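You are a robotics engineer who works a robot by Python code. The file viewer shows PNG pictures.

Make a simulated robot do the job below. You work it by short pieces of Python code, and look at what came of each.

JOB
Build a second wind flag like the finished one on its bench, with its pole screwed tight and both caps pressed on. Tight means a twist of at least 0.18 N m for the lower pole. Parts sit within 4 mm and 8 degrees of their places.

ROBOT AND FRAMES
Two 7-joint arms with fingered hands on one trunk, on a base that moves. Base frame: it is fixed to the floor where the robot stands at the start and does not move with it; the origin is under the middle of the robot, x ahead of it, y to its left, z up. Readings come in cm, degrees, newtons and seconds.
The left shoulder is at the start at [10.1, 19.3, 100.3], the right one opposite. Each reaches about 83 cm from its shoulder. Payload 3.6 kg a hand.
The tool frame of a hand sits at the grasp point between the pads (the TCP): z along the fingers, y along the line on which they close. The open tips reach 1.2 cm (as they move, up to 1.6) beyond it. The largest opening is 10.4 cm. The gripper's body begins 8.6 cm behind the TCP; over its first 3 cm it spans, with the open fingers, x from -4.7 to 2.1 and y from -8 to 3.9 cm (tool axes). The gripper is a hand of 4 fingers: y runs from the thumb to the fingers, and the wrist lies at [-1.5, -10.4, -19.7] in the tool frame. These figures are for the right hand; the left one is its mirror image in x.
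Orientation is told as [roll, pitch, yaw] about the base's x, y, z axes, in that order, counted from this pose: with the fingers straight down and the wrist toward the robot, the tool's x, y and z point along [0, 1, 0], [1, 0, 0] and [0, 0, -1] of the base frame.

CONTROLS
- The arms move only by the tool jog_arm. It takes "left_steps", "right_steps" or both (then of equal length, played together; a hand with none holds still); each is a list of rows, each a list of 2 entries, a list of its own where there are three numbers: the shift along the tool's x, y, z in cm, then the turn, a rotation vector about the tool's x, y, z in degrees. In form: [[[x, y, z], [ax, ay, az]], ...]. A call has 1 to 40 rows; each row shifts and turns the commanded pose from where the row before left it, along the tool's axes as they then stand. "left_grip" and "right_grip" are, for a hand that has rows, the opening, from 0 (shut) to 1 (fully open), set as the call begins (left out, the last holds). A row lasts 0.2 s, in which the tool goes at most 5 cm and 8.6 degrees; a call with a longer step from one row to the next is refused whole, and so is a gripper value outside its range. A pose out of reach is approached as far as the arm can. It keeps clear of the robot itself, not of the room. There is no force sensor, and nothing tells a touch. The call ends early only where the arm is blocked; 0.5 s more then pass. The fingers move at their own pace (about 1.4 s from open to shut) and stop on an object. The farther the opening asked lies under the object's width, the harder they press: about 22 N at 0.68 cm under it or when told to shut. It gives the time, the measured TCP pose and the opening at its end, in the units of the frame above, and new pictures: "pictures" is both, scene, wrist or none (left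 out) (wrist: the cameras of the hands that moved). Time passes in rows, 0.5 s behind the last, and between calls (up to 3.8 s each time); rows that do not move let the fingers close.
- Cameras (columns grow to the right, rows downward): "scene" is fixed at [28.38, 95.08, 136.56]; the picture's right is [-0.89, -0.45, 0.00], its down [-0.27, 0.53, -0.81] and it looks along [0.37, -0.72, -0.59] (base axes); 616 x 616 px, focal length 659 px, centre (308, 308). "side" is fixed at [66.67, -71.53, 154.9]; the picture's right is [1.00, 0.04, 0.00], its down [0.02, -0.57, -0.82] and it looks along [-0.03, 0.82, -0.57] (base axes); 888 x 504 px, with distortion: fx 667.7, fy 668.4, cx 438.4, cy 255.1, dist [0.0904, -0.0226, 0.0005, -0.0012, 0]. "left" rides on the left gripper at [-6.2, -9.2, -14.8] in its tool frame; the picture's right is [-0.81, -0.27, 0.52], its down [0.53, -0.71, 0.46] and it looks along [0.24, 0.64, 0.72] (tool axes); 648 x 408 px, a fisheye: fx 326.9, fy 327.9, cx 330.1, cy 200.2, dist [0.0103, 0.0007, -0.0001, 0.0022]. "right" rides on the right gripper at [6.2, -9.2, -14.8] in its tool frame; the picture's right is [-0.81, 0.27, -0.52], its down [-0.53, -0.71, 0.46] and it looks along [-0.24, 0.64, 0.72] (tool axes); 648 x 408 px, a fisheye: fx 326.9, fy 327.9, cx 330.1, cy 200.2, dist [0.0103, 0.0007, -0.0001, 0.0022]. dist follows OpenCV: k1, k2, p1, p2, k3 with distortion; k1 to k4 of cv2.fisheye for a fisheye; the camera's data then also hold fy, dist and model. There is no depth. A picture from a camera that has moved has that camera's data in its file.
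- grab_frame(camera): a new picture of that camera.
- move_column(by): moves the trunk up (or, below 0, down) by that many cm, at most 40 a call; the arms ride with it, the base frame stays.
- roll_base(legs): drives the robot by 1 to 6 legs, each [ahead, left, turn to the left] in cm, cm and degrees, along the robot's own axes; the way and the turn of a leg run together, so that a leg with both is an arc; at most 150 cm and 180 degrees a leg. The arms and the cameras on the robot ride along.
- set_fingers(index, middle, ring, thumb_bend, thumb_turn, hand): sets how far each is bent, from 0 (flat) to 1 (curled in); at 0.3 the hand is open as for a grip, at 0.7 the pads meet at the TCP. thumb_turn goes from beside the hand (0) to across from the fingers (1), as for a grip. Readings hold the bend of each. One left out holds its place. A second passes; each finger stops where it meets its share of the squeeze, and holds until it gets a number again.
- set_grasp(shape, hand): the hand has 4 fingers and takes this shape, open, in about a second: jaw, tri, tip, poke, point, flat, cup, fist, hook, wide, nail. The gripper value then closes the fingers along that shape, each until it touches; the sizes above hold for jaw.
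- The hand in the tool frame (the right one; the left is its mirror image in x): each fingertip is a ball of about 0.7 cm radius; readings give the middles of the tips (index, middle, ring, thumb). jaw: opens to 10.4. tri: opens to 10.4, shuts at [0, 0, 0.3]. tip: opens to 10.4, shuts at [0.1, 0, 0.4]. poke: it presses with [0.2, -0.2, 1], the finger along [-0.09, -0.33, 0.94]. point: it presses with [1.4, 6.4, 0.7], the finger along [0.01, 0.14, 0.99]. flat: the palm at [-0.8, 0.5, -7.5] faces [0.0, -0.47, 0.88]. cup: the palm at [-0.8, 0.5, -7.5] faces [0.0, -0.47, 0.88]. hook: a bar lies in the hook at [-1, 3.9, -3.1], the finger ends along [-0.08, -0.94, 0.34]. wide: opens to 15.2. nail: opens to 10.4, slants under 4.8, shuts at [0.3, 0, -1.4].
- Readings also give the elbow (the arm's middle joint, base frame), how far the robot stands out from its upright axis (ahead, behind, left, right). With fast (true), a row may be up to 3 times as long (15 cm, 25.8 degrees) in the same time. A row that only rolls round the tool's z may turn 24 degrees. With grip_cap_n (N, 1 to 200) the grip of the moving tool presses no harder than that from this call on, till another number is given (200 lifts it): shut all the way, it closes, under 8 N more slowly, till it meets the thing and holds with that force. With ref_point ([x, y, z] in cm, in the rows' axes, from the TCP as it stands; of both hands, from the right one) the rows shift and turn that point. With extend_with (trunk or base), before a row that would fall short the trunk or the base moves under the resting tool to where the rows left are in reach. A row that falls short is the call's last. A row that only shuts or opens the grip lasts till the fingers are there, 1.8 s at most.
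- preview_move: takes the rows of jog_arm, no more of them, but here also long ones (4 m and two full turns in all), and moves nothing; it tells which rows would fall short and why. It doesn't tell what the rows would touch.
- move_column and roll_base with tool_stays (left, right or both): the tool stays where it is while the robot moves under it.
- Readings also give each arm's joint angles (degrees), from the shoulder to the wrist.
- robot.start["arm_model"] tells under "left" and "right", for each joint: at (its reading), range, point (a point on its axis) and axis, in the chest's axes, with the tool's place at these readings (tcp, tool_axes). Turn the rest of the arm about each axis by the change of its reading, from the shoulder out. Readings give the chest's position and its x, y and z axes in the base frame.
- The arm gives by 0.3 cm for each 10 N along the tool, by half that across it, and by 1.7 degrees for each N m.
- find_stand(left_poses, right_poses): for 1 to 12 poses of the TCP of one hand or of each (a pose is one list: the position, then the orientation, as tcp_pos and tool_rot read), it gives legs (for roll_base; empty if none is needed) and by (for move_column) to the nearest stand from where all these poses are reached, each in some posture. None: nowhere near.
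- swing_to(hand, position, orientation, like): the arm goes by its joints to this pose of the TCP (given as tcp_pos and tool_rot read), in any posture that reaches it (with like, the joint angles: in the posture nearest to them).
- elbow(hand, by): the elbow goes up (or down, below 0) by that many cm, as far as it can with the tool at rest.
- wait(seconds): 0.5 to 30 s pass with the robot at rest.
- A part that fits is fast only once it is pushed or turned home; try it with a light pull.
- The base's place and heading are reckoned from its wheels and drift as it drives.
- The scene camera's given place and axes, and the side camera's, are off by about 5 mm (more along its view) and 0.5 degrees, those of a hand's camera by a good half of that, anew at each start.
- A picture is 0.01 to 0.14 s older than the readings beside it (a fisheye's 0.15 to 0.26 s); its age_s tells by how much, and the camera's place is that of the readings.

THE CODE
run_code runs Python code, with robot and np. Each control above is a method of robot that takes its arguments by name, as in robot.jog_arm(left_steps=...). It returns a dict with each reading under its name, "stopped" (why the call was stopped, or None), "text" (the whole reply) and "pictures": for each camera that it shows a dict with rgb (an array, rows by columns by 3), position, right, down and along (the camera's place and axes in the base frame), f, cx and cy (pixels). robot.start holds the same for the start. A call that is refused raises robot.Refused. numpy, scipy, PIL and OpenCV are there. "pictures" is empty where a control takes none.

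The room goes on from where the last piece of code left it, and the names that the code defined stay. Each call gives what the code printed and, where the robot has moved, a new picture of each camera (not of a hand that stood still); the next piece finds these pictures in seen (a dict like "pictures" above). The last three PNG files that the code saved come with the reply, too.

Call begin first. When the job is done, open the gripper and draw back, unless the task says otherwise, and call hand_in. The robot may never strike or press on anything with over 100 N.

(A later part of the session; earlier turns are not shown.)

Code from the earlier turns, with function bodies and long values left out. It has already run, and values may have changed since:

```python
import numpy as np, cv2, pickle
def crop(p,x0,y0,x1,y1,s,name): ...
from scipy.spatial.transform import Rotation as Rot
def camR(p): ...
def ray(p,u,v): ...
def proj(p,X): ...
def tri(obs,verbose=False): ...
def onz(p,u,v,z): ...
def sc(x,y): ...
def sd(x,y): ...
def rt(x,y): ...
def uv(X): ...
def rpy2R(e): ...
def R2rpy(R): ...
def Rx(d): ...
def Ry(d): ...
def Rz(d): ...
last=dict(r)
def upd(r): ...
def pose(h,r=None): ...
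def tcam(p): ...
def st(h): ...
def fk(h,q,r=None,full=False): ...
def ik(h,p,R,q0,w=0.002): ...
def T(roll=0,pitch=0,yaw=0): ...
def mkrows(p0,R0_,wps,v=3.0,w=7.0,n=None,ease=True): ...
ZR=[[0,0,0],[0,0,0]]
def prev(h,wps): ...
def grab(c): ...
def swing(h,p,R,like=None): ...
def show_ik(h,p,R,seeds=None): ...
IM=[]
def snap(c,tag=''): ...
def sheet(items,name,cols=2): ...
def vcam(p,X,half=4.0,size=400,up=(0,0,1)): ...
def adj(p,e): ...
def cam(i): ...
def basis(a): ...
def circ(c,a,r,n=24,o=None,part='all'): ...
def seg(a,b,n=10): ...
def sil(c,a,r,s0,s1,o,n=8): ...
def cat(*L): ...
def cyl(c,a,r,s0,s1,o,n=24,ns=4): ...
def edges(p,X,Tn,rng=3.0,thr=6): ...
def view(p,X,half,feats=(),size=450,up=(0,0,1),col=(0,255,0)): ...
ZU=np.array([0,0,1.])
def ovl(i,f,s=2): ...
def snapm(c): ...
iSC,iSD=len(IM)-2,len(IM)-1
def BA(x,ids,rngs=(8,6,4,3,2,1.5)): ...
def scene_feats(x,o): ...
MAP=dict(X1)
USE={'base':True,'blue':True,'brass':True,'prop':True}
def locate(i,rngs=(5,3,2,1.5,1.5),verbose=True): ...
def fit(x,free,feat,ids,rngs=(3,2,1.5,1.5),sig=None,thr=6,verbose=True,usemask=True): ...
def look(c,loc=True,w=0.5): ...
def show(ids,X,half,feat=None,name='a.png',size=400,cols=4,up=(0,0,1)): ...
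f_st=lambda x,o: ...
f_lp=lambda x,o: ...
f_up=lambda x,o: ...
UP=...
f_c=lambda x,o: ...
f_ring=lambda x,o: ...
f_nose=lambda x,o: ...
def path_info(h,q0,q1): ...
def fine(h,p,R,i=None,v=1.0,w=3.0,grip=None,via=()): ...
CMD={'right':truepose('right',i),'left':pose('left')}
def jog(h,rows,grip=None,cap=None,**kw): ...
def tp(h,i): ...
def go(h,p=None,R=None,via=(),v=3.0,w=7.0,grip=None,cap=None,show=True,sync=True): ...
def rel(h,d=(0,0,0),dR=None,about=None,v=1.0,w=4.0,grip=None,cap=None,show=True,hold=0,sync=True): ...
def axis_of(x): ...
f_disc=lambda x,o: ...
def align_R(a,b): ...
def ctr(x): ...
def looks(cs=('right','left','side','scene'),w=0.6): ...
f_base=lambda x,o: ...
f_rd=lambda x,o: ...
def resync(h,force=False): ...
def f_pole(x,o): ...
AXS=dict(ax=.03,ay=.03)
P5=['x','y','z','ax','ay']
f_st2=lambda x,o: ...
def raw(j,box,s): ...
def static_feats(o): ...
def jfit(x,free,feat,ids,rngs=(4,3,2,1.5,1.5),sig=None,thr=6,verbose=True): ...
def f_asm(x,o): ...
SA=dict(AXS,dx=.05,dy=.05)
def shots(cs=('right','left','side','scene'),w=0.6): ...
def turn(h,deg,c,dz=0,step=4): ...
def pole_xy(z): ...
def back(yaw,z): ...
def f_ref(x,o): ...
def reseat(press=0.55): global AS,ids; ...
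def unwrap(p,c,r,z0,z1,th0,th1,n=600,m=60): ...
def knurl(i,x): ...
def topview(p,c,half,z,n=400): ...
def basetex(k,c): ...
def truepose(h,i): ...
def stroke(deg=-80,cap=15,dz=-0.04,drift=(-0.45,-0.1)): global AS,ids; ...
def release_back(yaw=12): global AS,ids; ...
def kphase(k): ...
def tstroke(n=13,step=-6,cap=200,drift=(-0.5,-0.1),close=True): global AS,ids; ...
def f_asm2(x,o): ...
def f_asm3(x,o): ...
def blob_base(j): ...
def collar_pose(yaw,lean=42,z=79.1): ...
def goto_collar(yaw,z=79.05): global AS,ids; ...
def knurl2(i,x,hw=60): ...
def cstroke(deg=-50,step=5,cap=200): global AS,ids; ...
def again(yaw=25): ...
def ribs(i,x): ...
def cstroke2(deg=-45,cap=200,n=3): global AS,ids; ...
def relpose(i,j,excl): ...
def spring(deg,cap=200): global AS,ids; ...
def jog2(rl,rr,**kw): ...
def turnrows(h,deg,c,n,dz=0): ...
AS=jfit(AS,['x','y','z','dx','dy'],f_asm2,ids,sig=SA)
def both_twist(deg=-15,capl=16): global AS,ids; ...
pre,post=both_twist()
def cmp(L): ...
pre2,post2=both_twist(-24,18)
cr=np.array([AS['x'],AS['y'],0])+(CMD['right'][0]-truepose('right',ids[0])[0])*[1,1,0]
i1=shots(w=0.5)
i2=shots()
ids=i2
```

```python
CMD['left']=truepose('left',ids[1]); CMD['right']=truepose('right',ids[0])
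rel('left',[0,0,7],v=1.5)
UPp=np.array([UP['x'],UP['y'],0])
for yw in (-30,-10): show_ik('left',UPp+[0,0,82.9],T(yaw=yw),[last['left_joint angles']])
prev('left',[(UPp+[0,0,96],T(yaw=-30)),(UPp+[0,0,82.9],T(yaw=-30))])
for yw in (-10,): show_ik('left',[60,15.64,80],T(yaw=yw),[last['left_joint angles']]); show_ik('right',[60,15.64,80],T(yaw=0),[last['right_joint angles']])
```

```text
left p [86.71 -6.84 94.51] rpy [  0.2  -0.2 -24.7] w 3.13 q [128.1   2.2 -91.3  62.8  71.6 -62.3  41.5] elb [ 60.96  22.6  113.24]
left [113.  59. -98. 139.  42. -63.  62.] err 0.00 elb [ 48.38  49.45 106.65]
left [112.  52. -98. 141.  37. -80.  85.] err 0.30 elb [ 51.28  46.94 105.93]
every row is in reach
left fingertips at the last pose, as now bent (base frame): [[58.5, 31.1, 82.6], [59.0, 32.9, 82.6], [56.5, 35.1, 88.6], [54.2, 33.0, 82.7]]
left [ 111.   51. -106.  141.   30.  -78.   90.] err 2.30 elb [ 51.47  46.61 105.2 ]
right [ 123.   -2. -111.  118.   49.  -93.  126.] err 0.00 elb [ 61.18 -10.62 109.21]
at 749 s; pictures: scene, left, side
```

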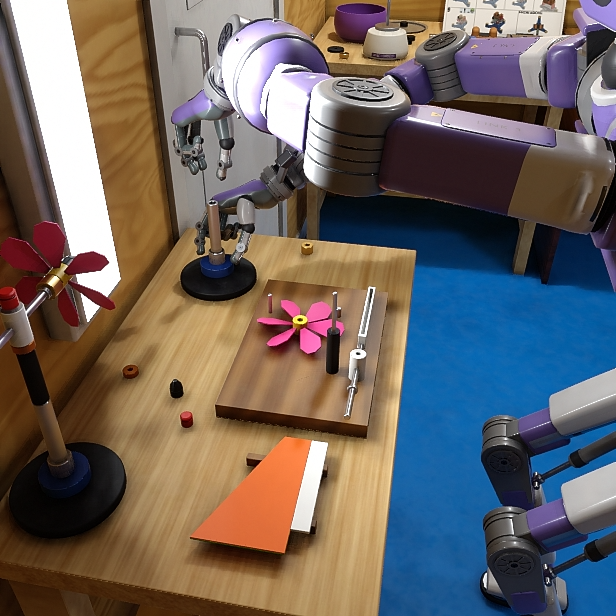

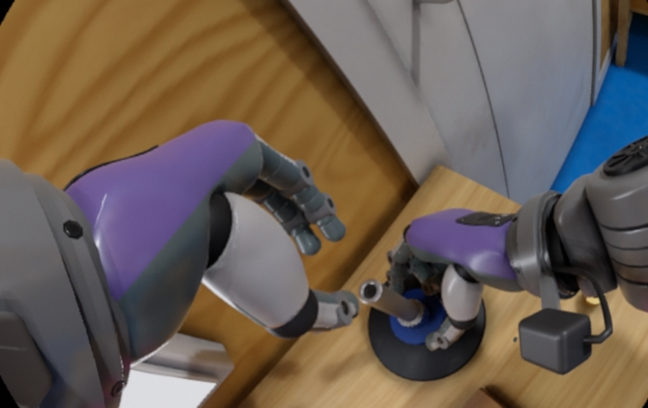

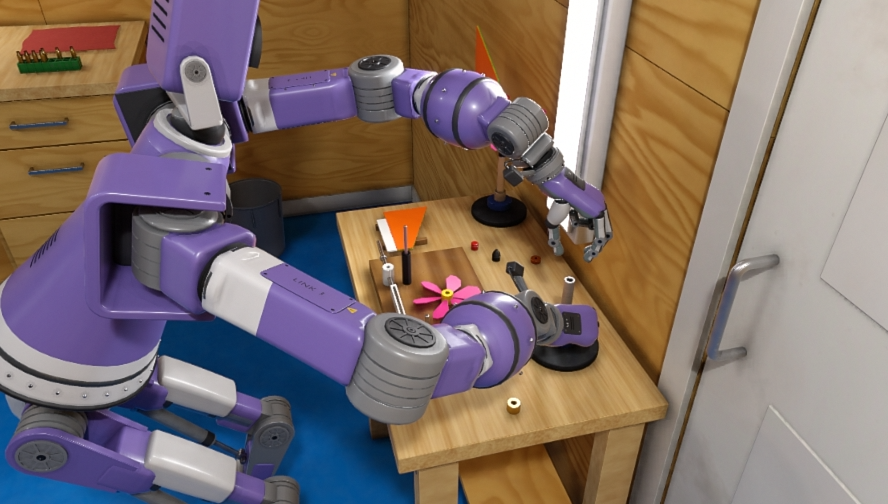

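```python
MAP['bx'],MAP['by']=AS['x'],AS['y']; USE['base']=True
RU=T(yaw=-40)
go('left',UPp+[0,0,93],RU,via=[([78,4,96],T(yaw=-35))],v=2.5,w=5,grip=0.32)
i=look('left'); CMD['left']=tp('left',i)
go('left',UPp+[0,0,86],RU,v=1); i=look('left'); p,R=tp('left',i)
rel('left',UPp+[0,0,82.85]-p,v=0.6); ids=looks(('left','side','scene')); p,R=tp('left',ids[0]); tips=np.array(last['left_fingertips'])@R.T+p; print(tips)
show(ids,UPp+[0,0,84],7,[tips,lambda o:f_up(UP,o)],size=550,cols=3)
```

```text
left p [63.47 15.16 93.02] rpy [  0.1  -0.4 -39.7] w 3.33 q [126.6  62.3 -91.4 139.2  68.5 -61.2  43.6] elb [ 46.98  50.75 112.44]
loc 787 left [-0.05  0.05  0.11  0.02  0.26  0.05] n 248 / 282
left true [63.43 15.11 93.01] [ -0.04  -0.21 -39.89] true-cmd [-0.07  0.04  0.01] [-0.16 -0.14  0.11]
left p [63.47 15.33 86.  ] rpy [  0.2  -0.1 -40.1] w 3.33 q [115.6  61.7 -95.9 137.7  53.6 -56.2  45.6] elb [ 46.94  50.1  108.96]
loc 788 left [-0.1   0.19  0.1   0.02  0.26 -0.  ] n 210 / 238
left true [63.46 15.19 85.88] [  0.03   0.07 -40.16] true-cmd [-0.04  0.11 -0.12] [ 0.06  0.03 -0.16]
left p [63.52 15.05 82.93] rpy [  0.2  -0.2 -40.1] w 3.33 q [112.6  60.4 -99.2 135.9  47.1 -53.6  47.9] elb [ 47.49  49.63 107.7 ]
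loc 789 left [-0.03  0.23  0.1  -0.02  0.14  0.1 ] n 188 / 212
left true [63.51 14.95 82.9 ] [  0.05   0.08 -40.17] true-cmd [-0.03 -0.01 -0.07] [ 0.09  0.03 -0.17]
[[64.75 12.67 82.49]
 [65.9  14.06 82.54]
 [64.54 17.22 88.55]
 [61.67 16.57 82.6 ]]
at 758 s; pictures: scene, left, side, a.png
```

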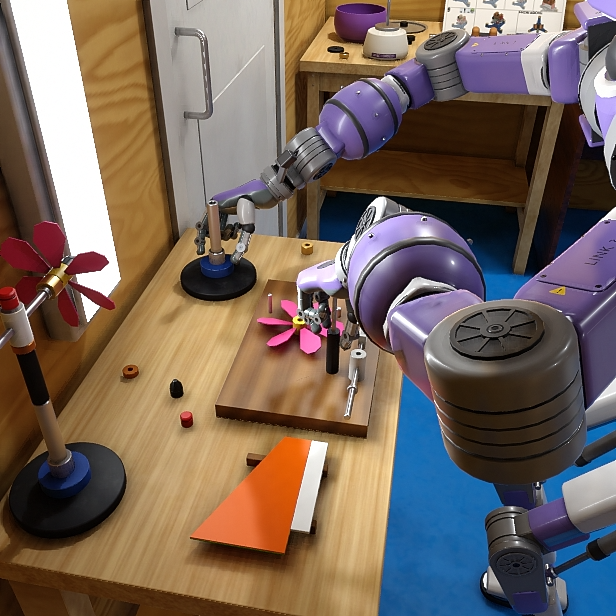

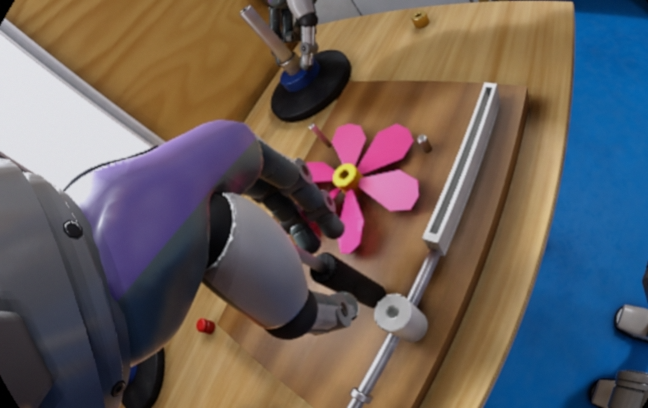

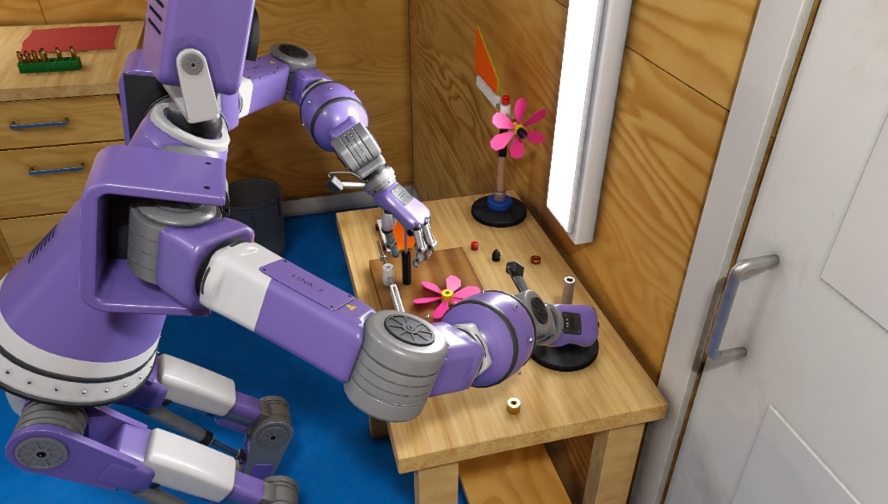

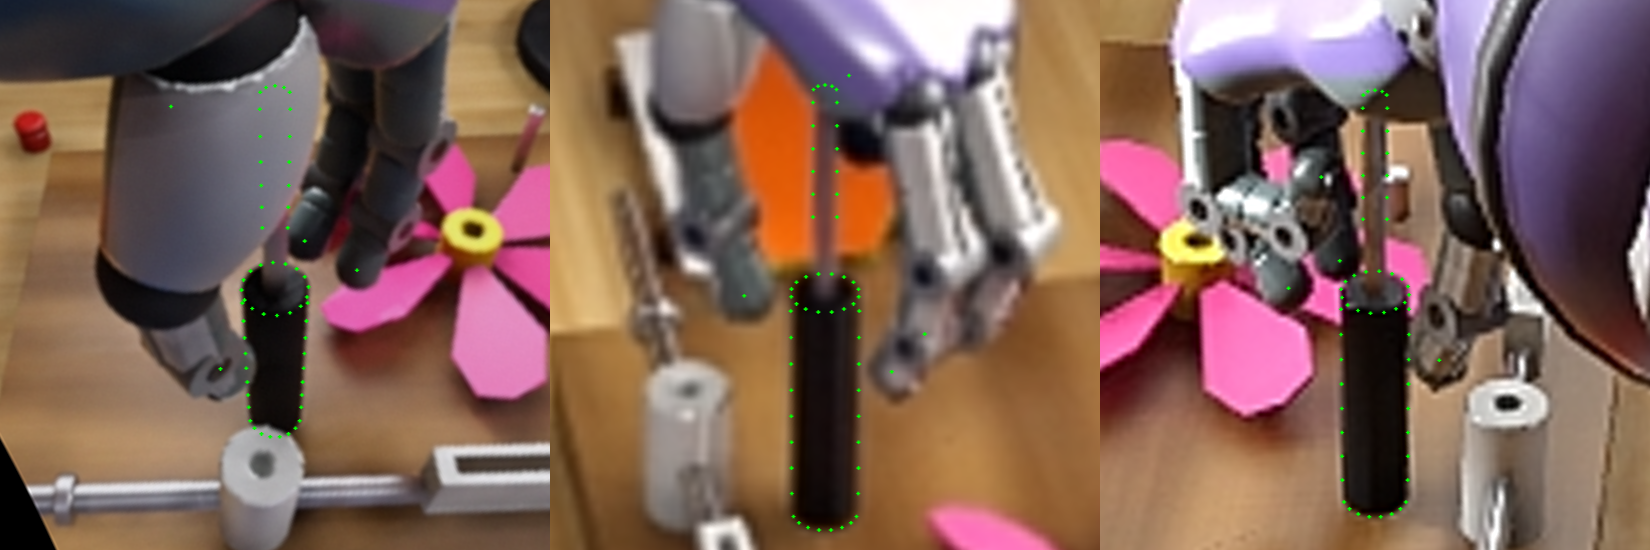

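```python
rel('left',[0,0.11,-0.1],v=0.1,show=False)
jog('left',[ZR],grip=0.0,cap=10); r=jog('left',[ZR]*3); print(r['left_fingertips'])
def f_upp(x,o):
    a=axis_of(x); b=ctr(x)
    return cat(sil(b,a,.875,0,5.2,o,12),circ(b,a,.875,20,o,'near'),circ(b+a*6.93,a,.875,16),sil(b,a,.3,7.6,11.5,o,5))
UQ=dict(x=UP['x'],y=UP['y'],z=76.5,ax=0,ay=0)
for dz in (0.7,1.5,1.5):
    rel('left',[0,0,dz],v=0.25,show=False,sync=False); ids=looks(('left','side','scene')); tp('left',ids[0])
    UQ=fit(dict(UQ,z=UQ['z']+dz),P5,f_upp,ids,sig=AXS,rngs=(5,3,2,1.5,1.5))
    if abs(truepose('left',ids[0])[0][2]-CMD['left'][0][2])>0.45: break
print(last['left_fingertips'])
show(ids,ctr(UQ)+[0,0,2],7,[lambda o:f_upp(UQ,o)],size=550,cols=3)
```

```text
[[-0.96, 0.82, 0.37], [0.8, 0.99, 0.41], [2.45, -0.53, -6.5], [-0.04, -1.63, 0.31]]
loc 792 left [-0.03  0.16  0.18  0.    0.15  0.1 ] n 191 / 213
left true [63.57 15.09 83.42] [  0.02   0.03 -40.18] true-cmd [ 0.03  0.01 -0.14] [ 0.03  0.01 -0.18]
{'x': 63.492, 'y': 15.157, 'z': 77.21, 'ax': -0.005, 'ay': -0.017} sd [0.013, 0.011, 0.02, 0.002, 0.003] med 0.16 n 137 / 157
loc 795 left [-0.05  0.06  0.11  0.06  0.28  0.15] n 205 / 226
left true [63.56 15.18 84.86] [  0.01   0.05 -40.18] true-cmd [ 0.02  0.1  -0.2 ] [ 0.04  0.03 -0.18]
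{'x': 63.388, 'y': 15.249, 'z': 78.612, 'ax': 0.012, 'ay': -0.015} sd [0.013, 0.011, 0.02, 0.002, 0.004] med 0.13 n 129 / 160
loc 798 left [-0.02  0.12  0.14  0.07  0.3   0.14] n 219 / 243
left true [63.58 15.11 86.48] [  0.03   0.03 -40.18] true-cmd [ 0.04  0.03 -0.09] [ 0.04  0.   -0.18]
{'x': 63.408, 'y': 15.179, 'z': 80.222, 'ax': 0.01, 'ay': -0.017} sd [0.013, 0.011, 0.019, 0.002, 0.004] med 0.13 n 137 / 158
[[-1.03, 0.81, 0.52], [0.88, 0.93, 0.35], [2.49, -0.41, -6.61], [-0.04, -1.63, 0.31]]
at 768 s; pictures: scene, left, side, a.png
```

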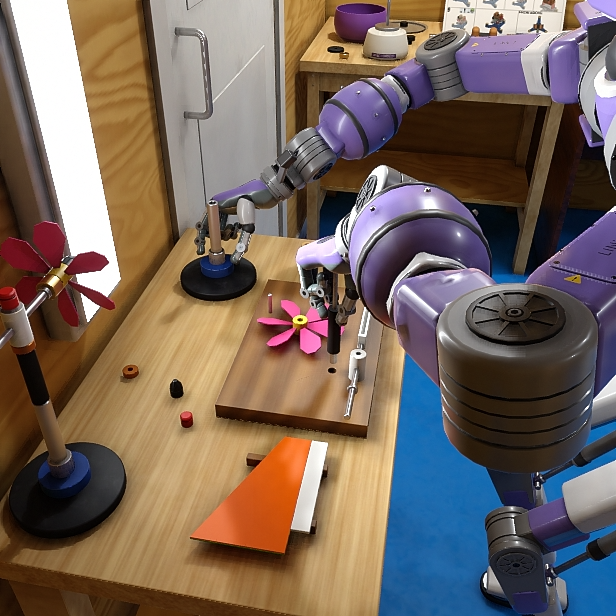

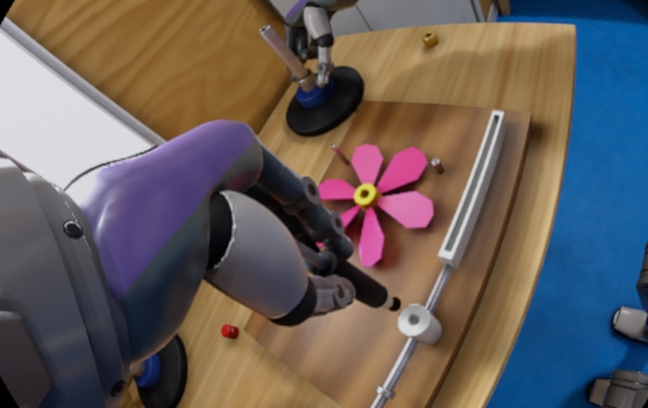

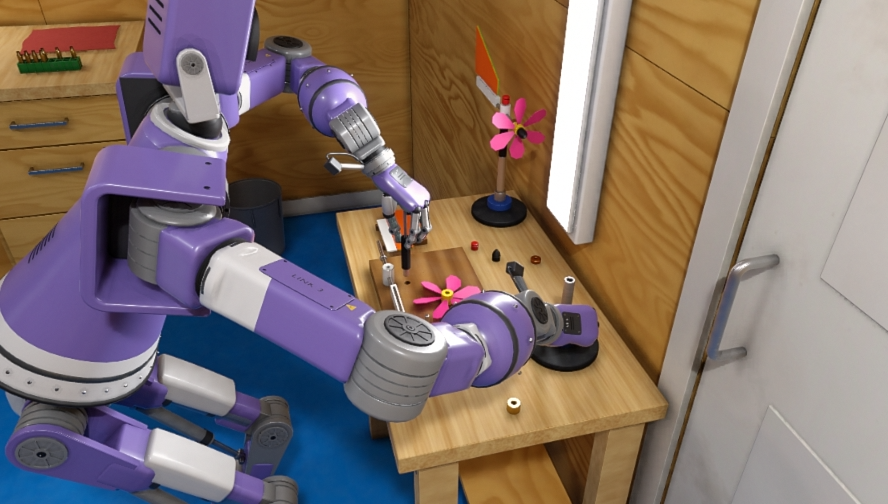

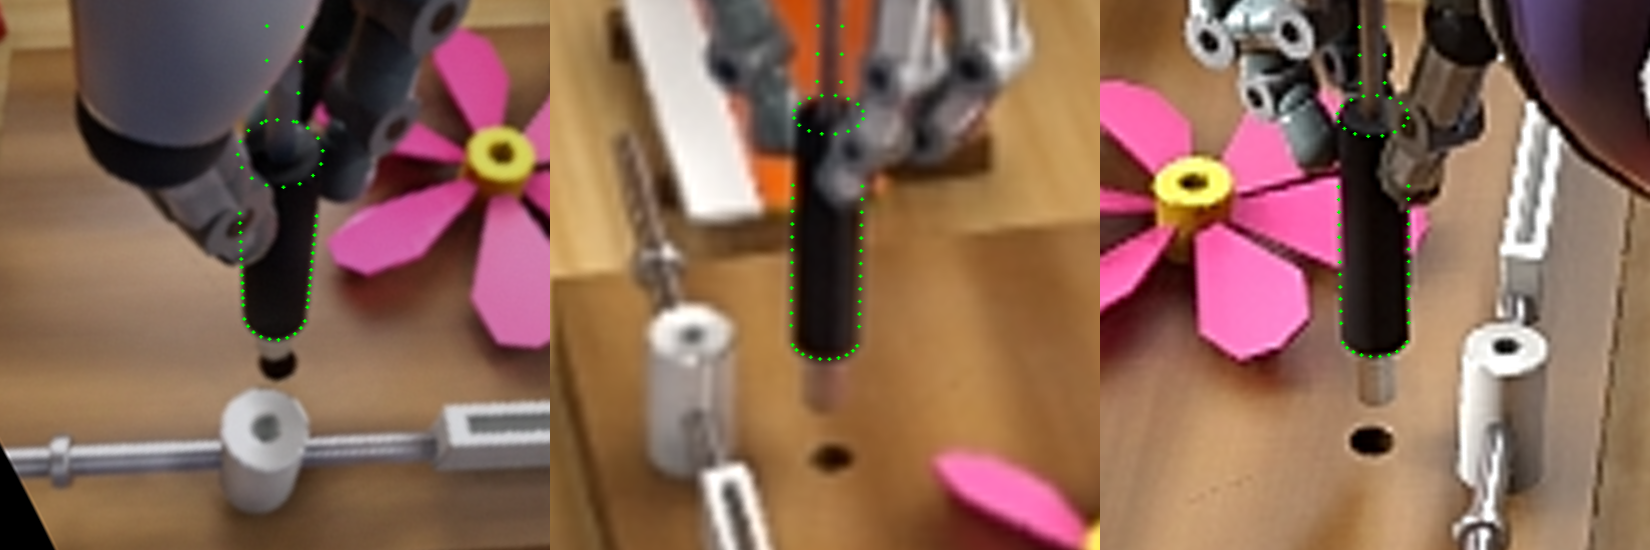

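```python
AX=np.array([AS['x'],AS['y'],0]); p0,R0_=truepose('left',ids[0])
def inhand(x,h,i):
    p,R=truepose(h,i); return R.T@(ctr(x)-p),R.T@axis_of(x)
def predict(ih,h,i=None):
    p,R=truepose(h,i) if i is not None else CMD[h]; c=p+R@ih[0]; a=R@ih[1]; return dict(x=c[0],y=c[1],z=c[2],ax=a[0]/a[2],ay=a[1]/a[2])
IH=inhand(UQ,'left',ids[0]); print(IH)
go('left',AX+[0,0,98.6],T(yaw=-20),via=[(UPp+[2,0,100],RU),([83,-3,100.5],T(yaw=-25))],v=2,w=5)
ids=looks(); tp('left',ids[1]); tp('right',ids[0])
def f_upp2(x,o):
    a=axis_of(x); b=ctr(x); return cat(f_upp(x,o),sil(b,a,x['rs'],-x['ls']+.2,-.3,o,6),circ(b-a*x['ls'],a,x['rs'],12,o,'near'))
UQ=fit(dict(predict(IH,'left',ids[1]),rs=.48,ls=2.0),P5+['rs','ls'],f_upp2,ids,sig=AXS,rngs=(6,4,3,2,1.5,1.5))
f_top=lambda x,o:cat(circ([x['x'],x['y'],x['z']],ZU,.88,24),sil([x['x'],x['y'],0],ZU,.88,84,x['z']-.3,o,8))
TOP=fit(dict(x=AX[0],y=AX[1],z=88.8),['x','y','z'],f_top,ids)
show(ids,AX+[0,0,91.5],5,[lambda o:f_upp2(UQ,o),lambda o:f_top(TOP,o)],size=600,cols=2)
```

```text
(array([-0.06, -0.17,  6.25]), array([-0.01,  0.02, -1.  ]))
left p [86.72 -7.02 98.41] rpy [  0.3   0.  -20.1] w 0.64 q [130.7   0.2 -89.7  60.3  72.1 -67.   44.4] elb [ 60.71  21.56 115.41]
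loc 801 right [ 0.09 -0.1  -0.11 -0.02 -0.15  0.32] n 146 / 166
loc 802 left [ 0.09  0.06  0.17 -0.07  0.03 -0.1 ] n 59 / 76
left true [86.59 -7.24 98.35] [  0.23  -0.05 -20.01] true-cmd [-0.05 -0.13 -0.25] [ 0.2  -0.13 -0.01]
right true [86.62 -7.34 79.18] [ 42.07  -0.01 -13.1 ] true-cmd [ 0.01 -0.01 -0.04] [ 0.07 -0.05  0.04]
{'x': 86.321, 'y': -7.159, 'z': 92.135, 'ax': 0.025, 'ay': -0.011, 'rs': 0.505, 'ls': 2.082} sd [0.01, 0.006, 0.012, 0.002, 0.002, 0.006, 0.017] med 0.25 n 169 / 225
{'x': 86.623, 'y': -7.143, 'z': 88.747} sd [0.012, 0.007, 0.01] med 0.34 n 103 / 152
at 774 s; pictures: scene, left, side, a.png
```

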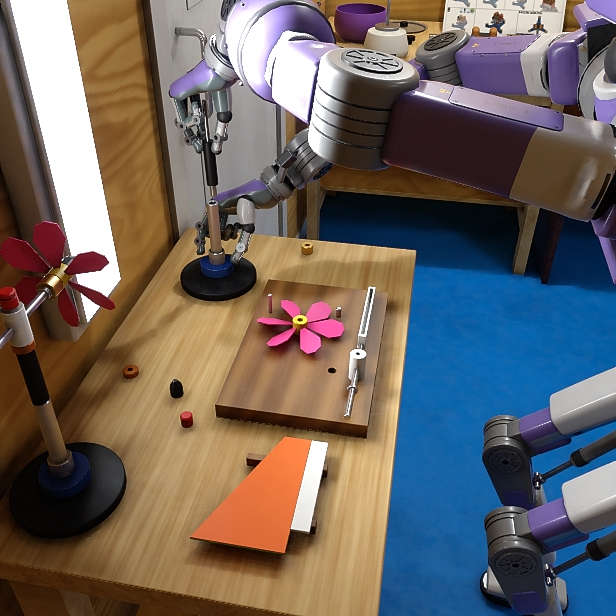

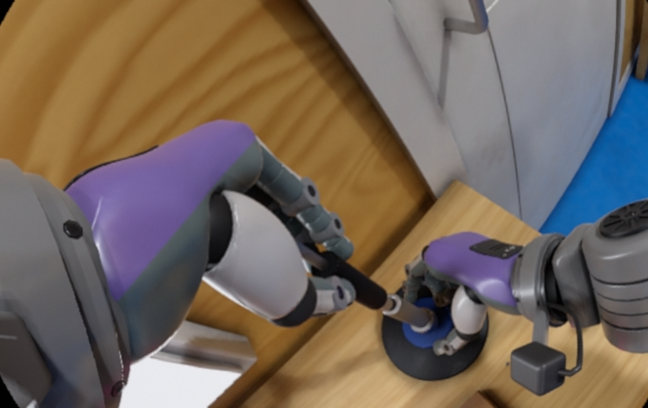

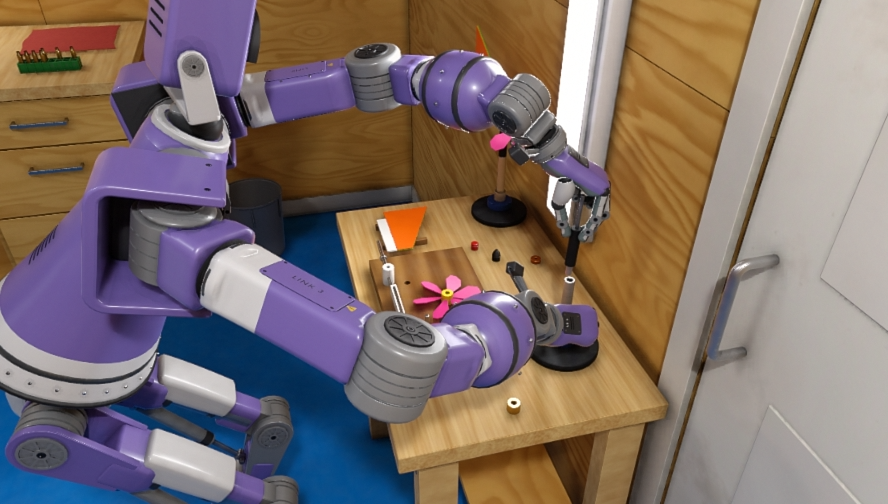

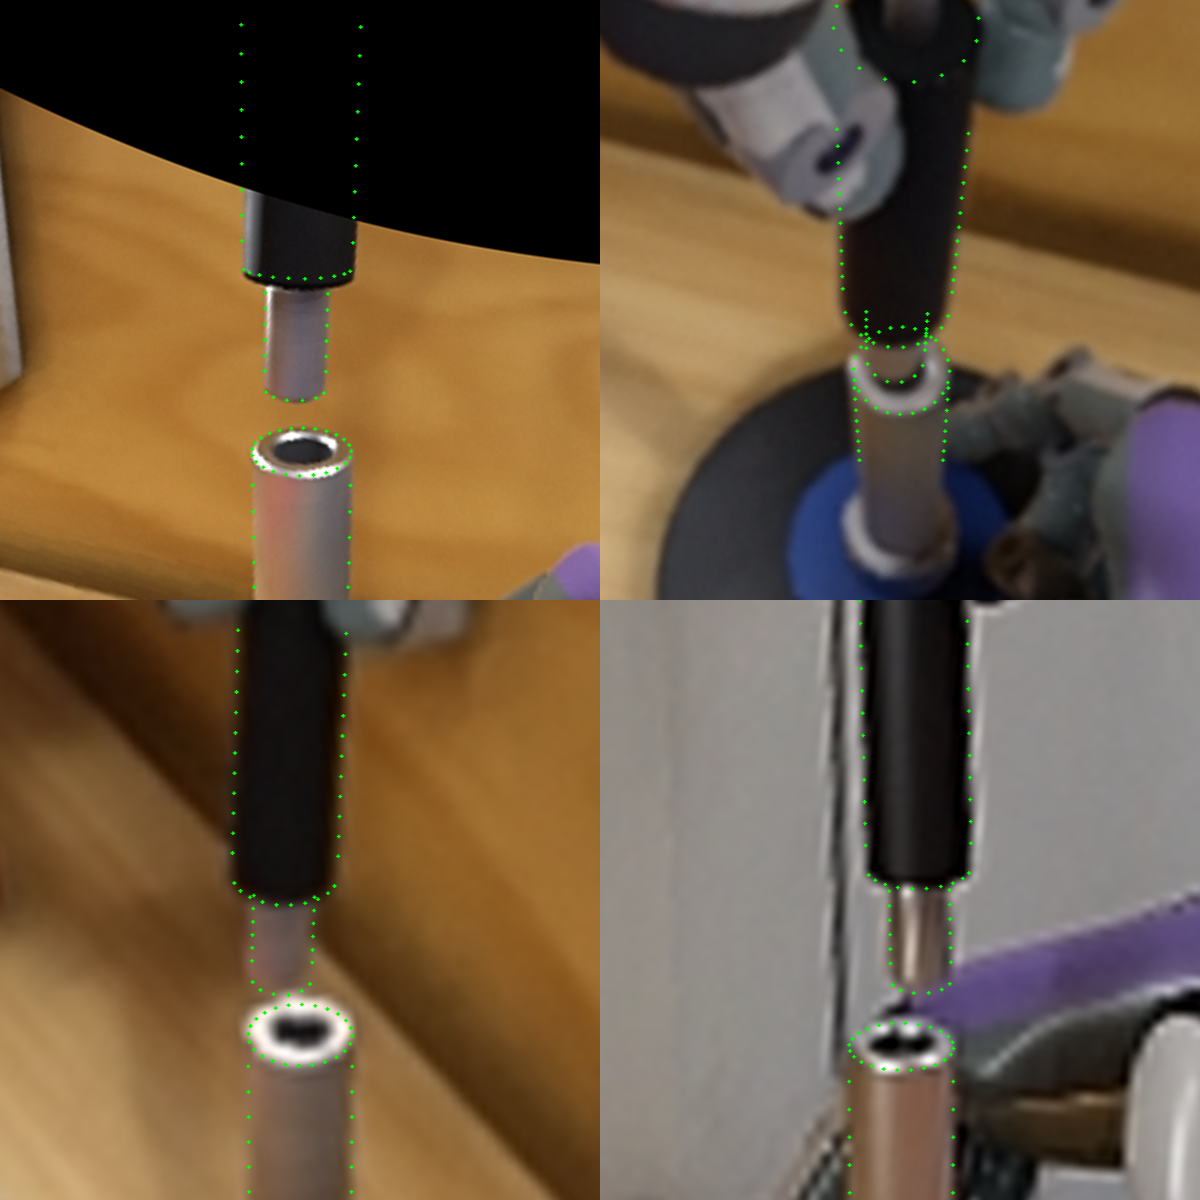

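```python
tgt=np.array([TOP['x'],TOP['y'],0])
for zz in (91.25,91.1):
    b=ctr(UQ); rel('left',tgt+[0,0,zz]-b,align_R(axis_of(UQ),ZU),about=b,v=0.3,w=1,show=False)
    ids=looks(); UQ=fit(dict(UQ,x=tgt[0],y=tgt[1],z=zz,ax=0,ay=0),P5,f_upp2,ids,sig=AXS); TOP=fit(TOP,['x','y','z'],f_top,ids); tgt=np.array([TOP['x'],TOP['y'],0])
tp('left',ids[1])
show(ids,AX+[0,0,89.5],2.5,[lambda o:f_upp2(UQ,o),lambda o:f_top(TOP,o)],size=450,cols=4)
```

```text
loc 805 right [ 0.08 -0.1  -0.11 -0.02 -0.14  0.31] n 147 / 164
loc 806 left [ 0.08  0.03  0.16  0.03  0.04 -0.02] n 60 / 78
{'x': 86.525, 'y': -7.211, 'z': 91.297, 'ax': 0.011, 'ay': 0.003} sd [0.01, 0.006, 0.009, 0.002, 0.002] med 0.25 n 174 / 237
{'x': 86.623, 'y': -7.154, 'z': 88.719} sd [0.013, 0.006, 0.011] med 0.32 n 100 / 146
loc 809 right [ 0.08 -0.1  -0.11 -0.02 -0.14  0.3 ] n 147 / 166
loc 810 left [0.12 0.03 0.11 0.07 0.21 0.02] n 60 / 83
{'x': 86.553, 'y': -7.066, 'z': 91.071, 'ax': 0.011, 'ay': -0.009} sd [0.011, 0.006, 0.008, 0.002, 0.002] med 0.37 n 149 / 236
{'x': 86.638, 'y': -7.143, 'z': 88.724} sd [0.013, 0.007, 0.012] med 0.35 n 99 / 149
left true [86.75 -7.1  97.39] [ -0.11  -1.96 -20.35] true-cmd [-0.06 -0.11 -0.13] [-0.31  0.21 -0.35]
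at 777 s; pictures: scene, left, side, a.png
```

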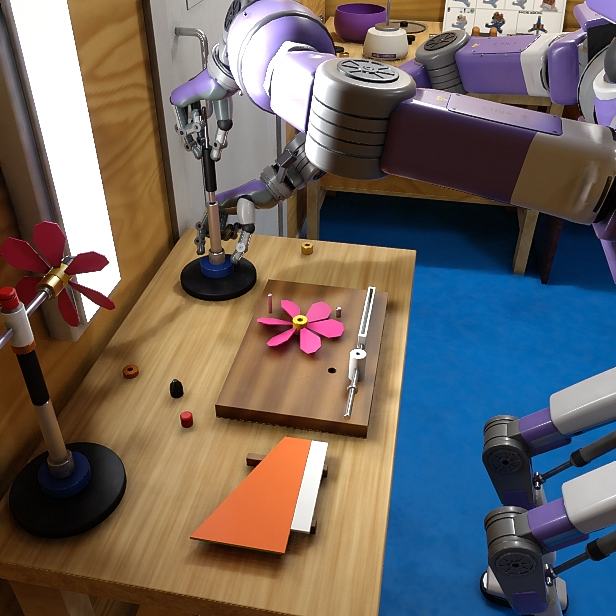

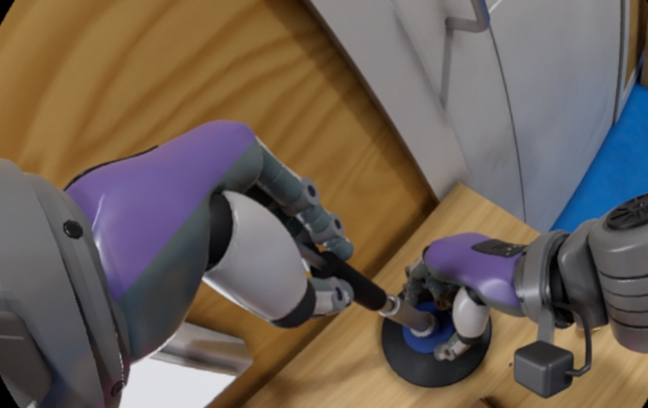

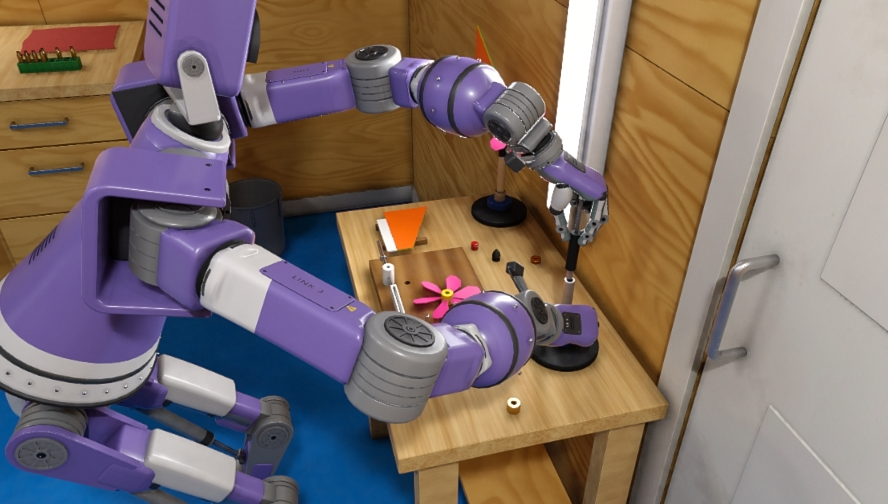

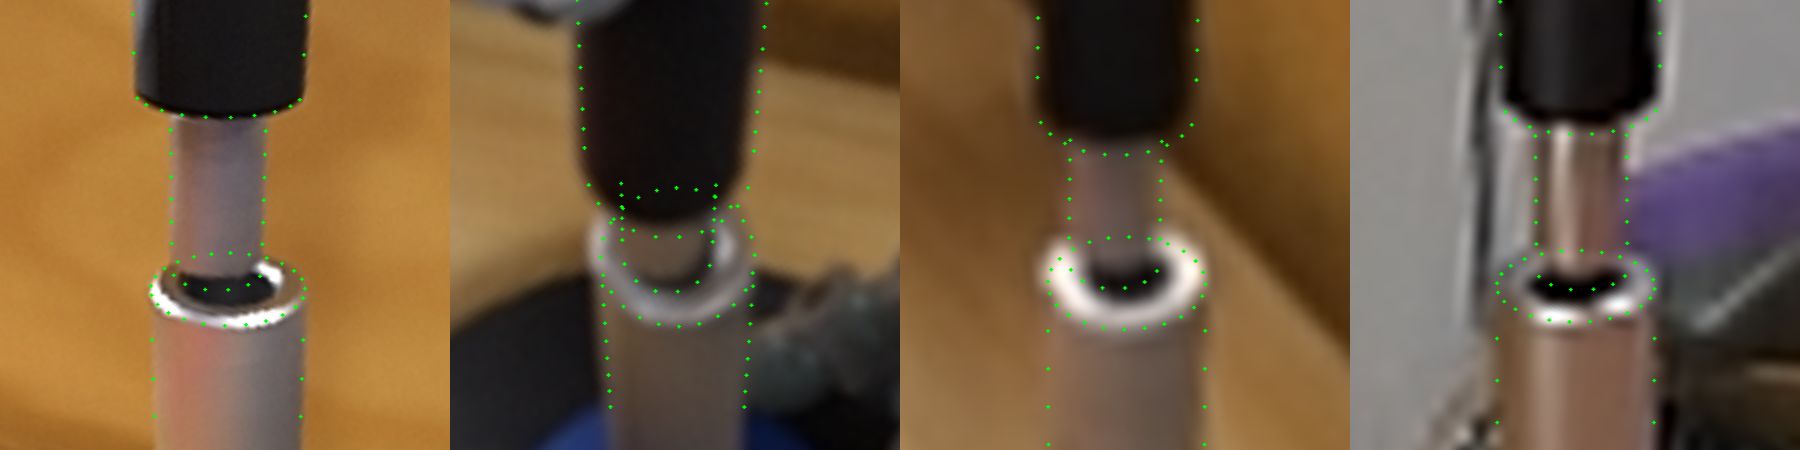

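```python
rel('left',[0.09,-0.09,0],v=0.1,show=False); UQ=dict(UQ,x=UQ['x']+.09,y=UQ['y']-.09)
for dz in (0.6,0.6,0.5,0.4):
    z0=UQ['z']; rel('left',[0,0,-dz],v=0.15,show=False,sync=False); ids=shots()
    for j in ids: locate(j,verbose=False)
    UQ=fit(dict(UQ,z=z0-dz),P5,f_upp,ids,sig=AXS,rngs=(5,3,2,1.5,1.5)); p,R=tp('left',ids[1])
    if z0-UQ['z']<dz-0.25: break
show(ids,AX+[0,0,89.5],2.5,[lambda o:f_upp(UQ,o)],size=450,cols=4)
```

```text
{'x': 86.708, 'y': -7.195, 'z': 90.404, 'ax': 0.007, 'ay': -0.005} sd [0.018, 0.01, 0.01, 0.003, 0.003] med 0.45 n 106 / 174
left true [86.86 -7.17 96.73] [ -0.12  -2.03 -20.06] true-cmd [-0.04 -0.1  -0.19] [-0.34  0.15 -0.06]
{'x': 86.676, 'y': -7.196, 'z': 89.813, 'ax': 0.01, 'ay': -0.016} sd [0.017, 0.009, 0.01, 0.003, 0.003] med 0.37 n 120 / 181
left true [86.87 -7.22 96.18] [ -0.11  -1.91 -20.16] true-cmd [-0.03 -0.15 -0.14] [-0.29  0.25 -0.16]
{'x': 86.627, 'y': -7.207, 'z': 89.295, 'ax': 0.006, 'ay': -0.018} sd [0.017, 0.008, 0.011, 0.003, 0.002] med 0.36 n 128 / 180
left true [86.75 -7.3  95.68] [  0.07  -1.95 -20.37] true-cmd [-0.15 -0.23 -0.15] [-0.14  0.15 -0.37]
{'x': 86.685, 'y': -7.178, 'z': 88.953, 'ax': 0.0, 'ay': -0.012} sd [0.017, 0.009, 0.012, 0.003, 0.003] med 0.38 n 122 / 183
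left true [86.8  -7.23 95.24] [ -0.03  -1.96 -20.21] true-cmd [-0.1  -0.15 -0.18] [-0.23  0.18 -0.21]
at 785 s; pictures: scene, left, side, a.png
```

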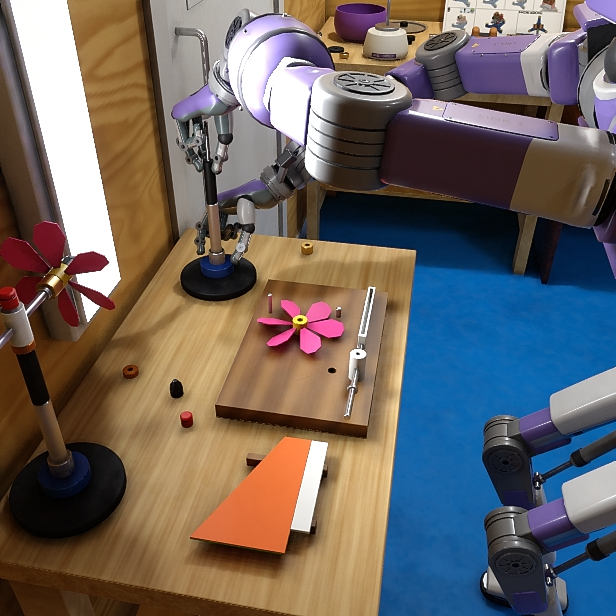

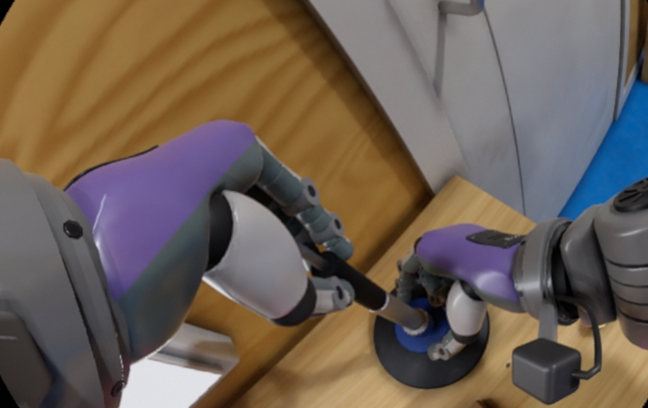

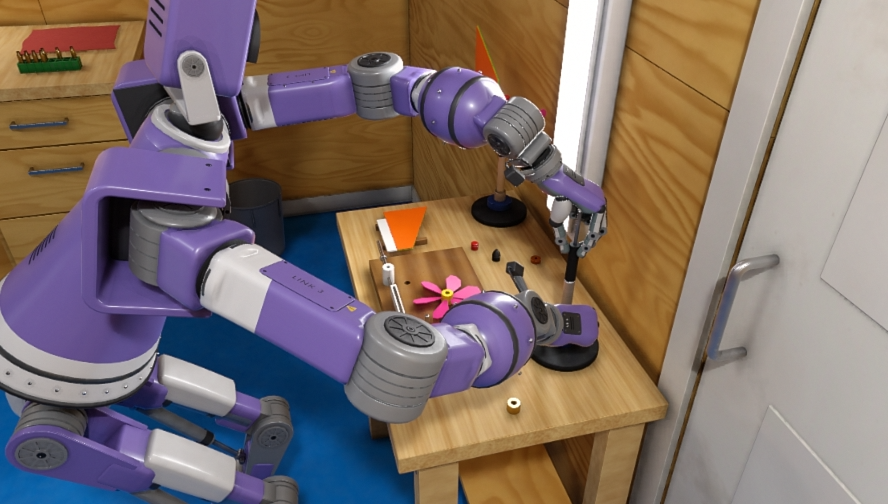

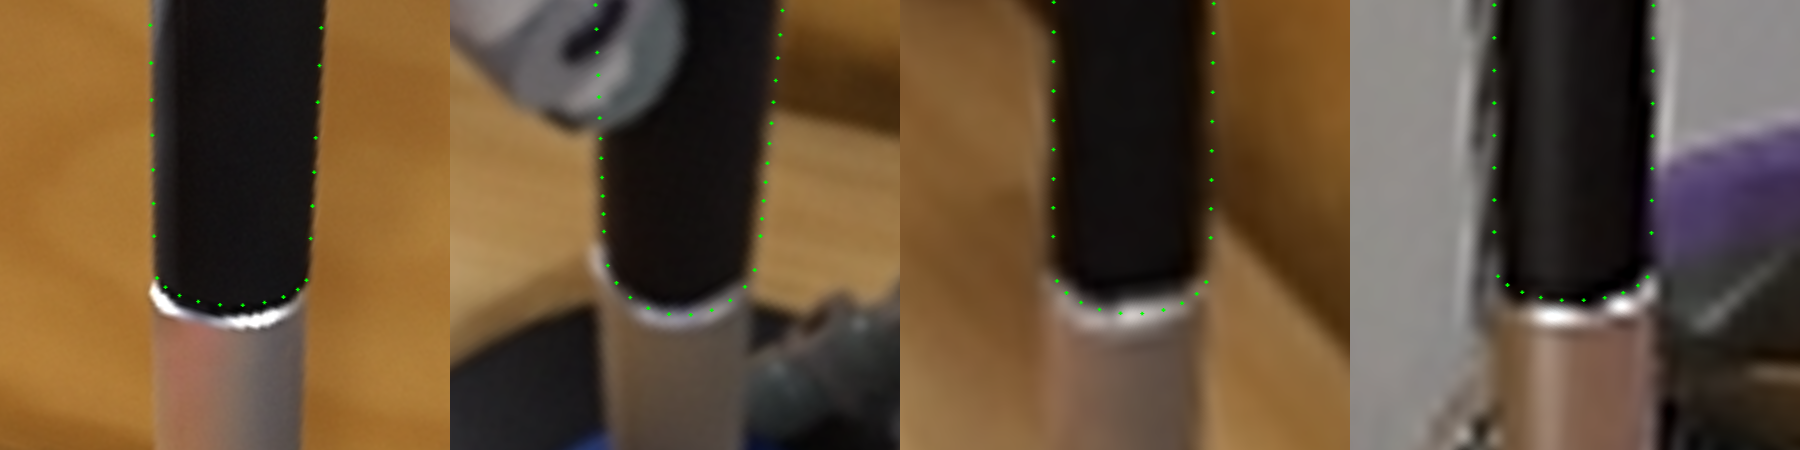

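```python
def meas_up():
    global ids,UQ
    ids=shots()
    for j in ids: locate(j,verbose=False)
    UQ=fit(UQ,P5,f_upp,ids,sig=AXS,rngs=(5,3,2,1.5,1.5)); return tp('left',ids[1])
jog('left',[ZR]*2,grip=0,cap=14)
rel('left',[0,0,-0.6],v=0.15,show=False,sync=False); meas_up(); i_pr=ids
rel('left',[0,0,1.0],v=0.15,show=False,sync=False); meas_up(); i_pl=ids
show([i_pr[0],i_pl[0]],AX+[0,0,89],2,[],size=450,cols=4)
```

```text
{'x': 86.634, 'y': -7.172, 'z': 88.9, 'ax': 0.009, 'ay': -0.001} sd [0.017, 0.008, 0.011, 0.003, 0.002] med 0.33 n 133 / 185
left true [86.82 -7.13 95.11] [ -0.09  -1.99 -20.16] true-cmd [-0.08 -0.05  0.28] [-0.3   0.17 -0.16]
{'x': 86.66, 'y': -7.144, 'z': 88.901, 'ax': 0.001, 'ay': -0.003} sd [0.017, 0.009, 0.012, 0.003, 0.003] med 0.33 n 119 / 178
left true [86.82 -7.16 95.22] [ -0.07  -1.73 -20.39] true-cmd [-0.08 -0.08 -0.61] [-0.19  0.4  -0.39]
at 790 s; pictures: scene, side, a.png
```

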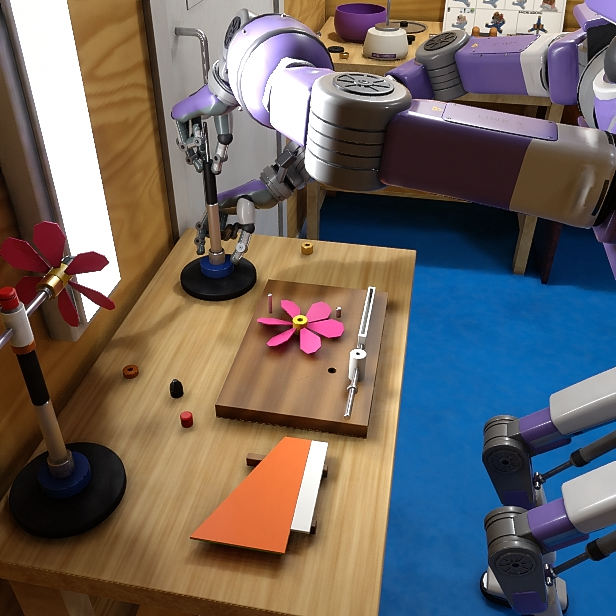

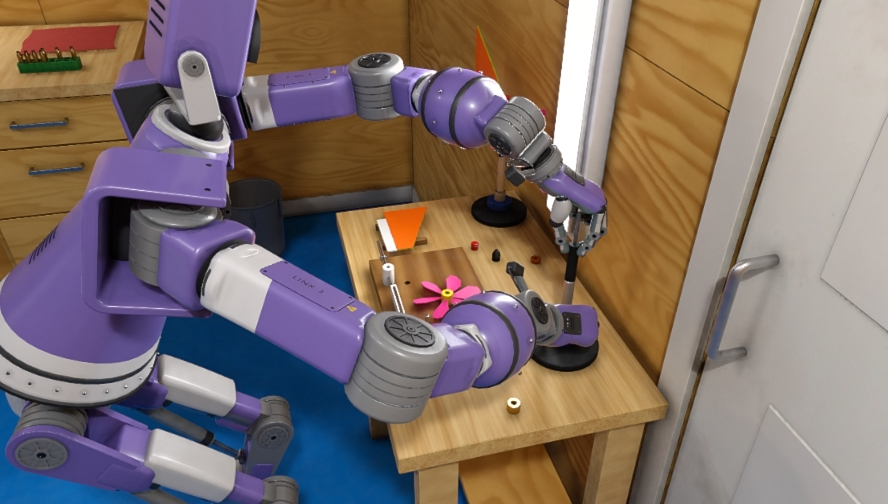

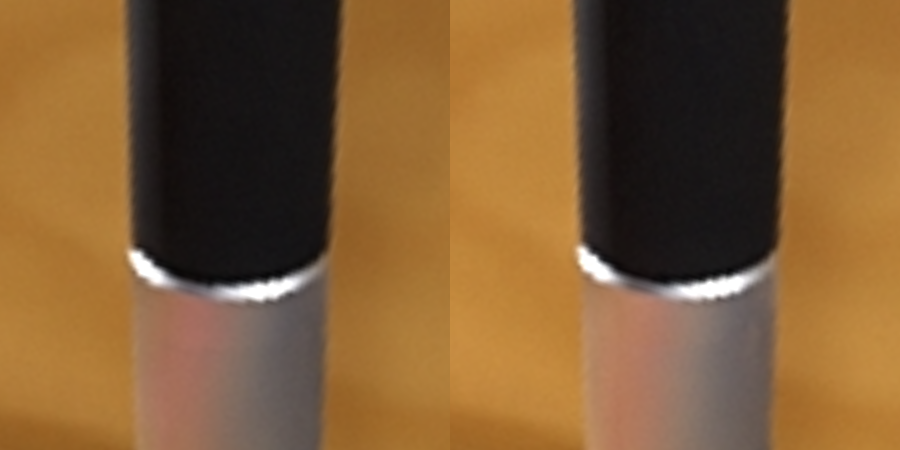

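```python
rel('left',[0,0,-0.6],v=0.15,show=False,sync=False); jog('left',[ZR]*4,grip=0.35); rel('left',[0,0,10],v=1.2)
c1=tri([(cam(5),136.5,63.5),(cam(7),218.5,330.5),(cam(8),267,350),(cam(16),441.5,66.5)],True)
c2=tri([(cam(5),227.5,82),(cam(8),330,381),(cam(16),521.5,50)],True)
h1=tri([(cam(5),124,66),(cam(7),201,330),(cam(16),435,74)],True); h2=tri([(cam(5),236,89.5),(cam(8),336,389),(cam(16),535,53.5)],True)
lamp=np.vstack([seg(c1,c2,8)[0],seg(h1,h2,8)[0],seg(h2,[99.5,h2[1],h2[2]],6)[0],seg(h2,h2+[0,0,15],8)[0],seg([99.5,h2[1],h2[2]],[99.5,h2[1],h2[2]+15],8)[0]])
show([iSD,ids[0],66,13],[95,12,85],12,[lamp],size=450,cols=4)
```

```text
left p [ 86.83  -7.13 105.3 ] rpy [  0.   -2.  -20.2] w 3.61 q [135.   -0.9 -83.3  56.9  72.6 -71.9  40.5] elb [ 60.47  20.94 118.08]
[95.09 21.98 85.29] [[-0.1, -2.6], [-1.4, -0.3], [0.6, 3.3], [-0.2, -1.2]]
[95.86 11.36 84.56] [[-1.5, -0.8], [0.2, 0.8], [0.9, -0.8]]
[96.19 23.49 83.29] [[0.2, -0.3], [-0.1, 0.7], [-0.4, -0.2]]
[95.65  9.85 83.82] [[-0.1, 0.3], [-0.0, 0.3], [-0.2, -0.6]]
at 796 s; pictures: scene, left, side, a.png
```

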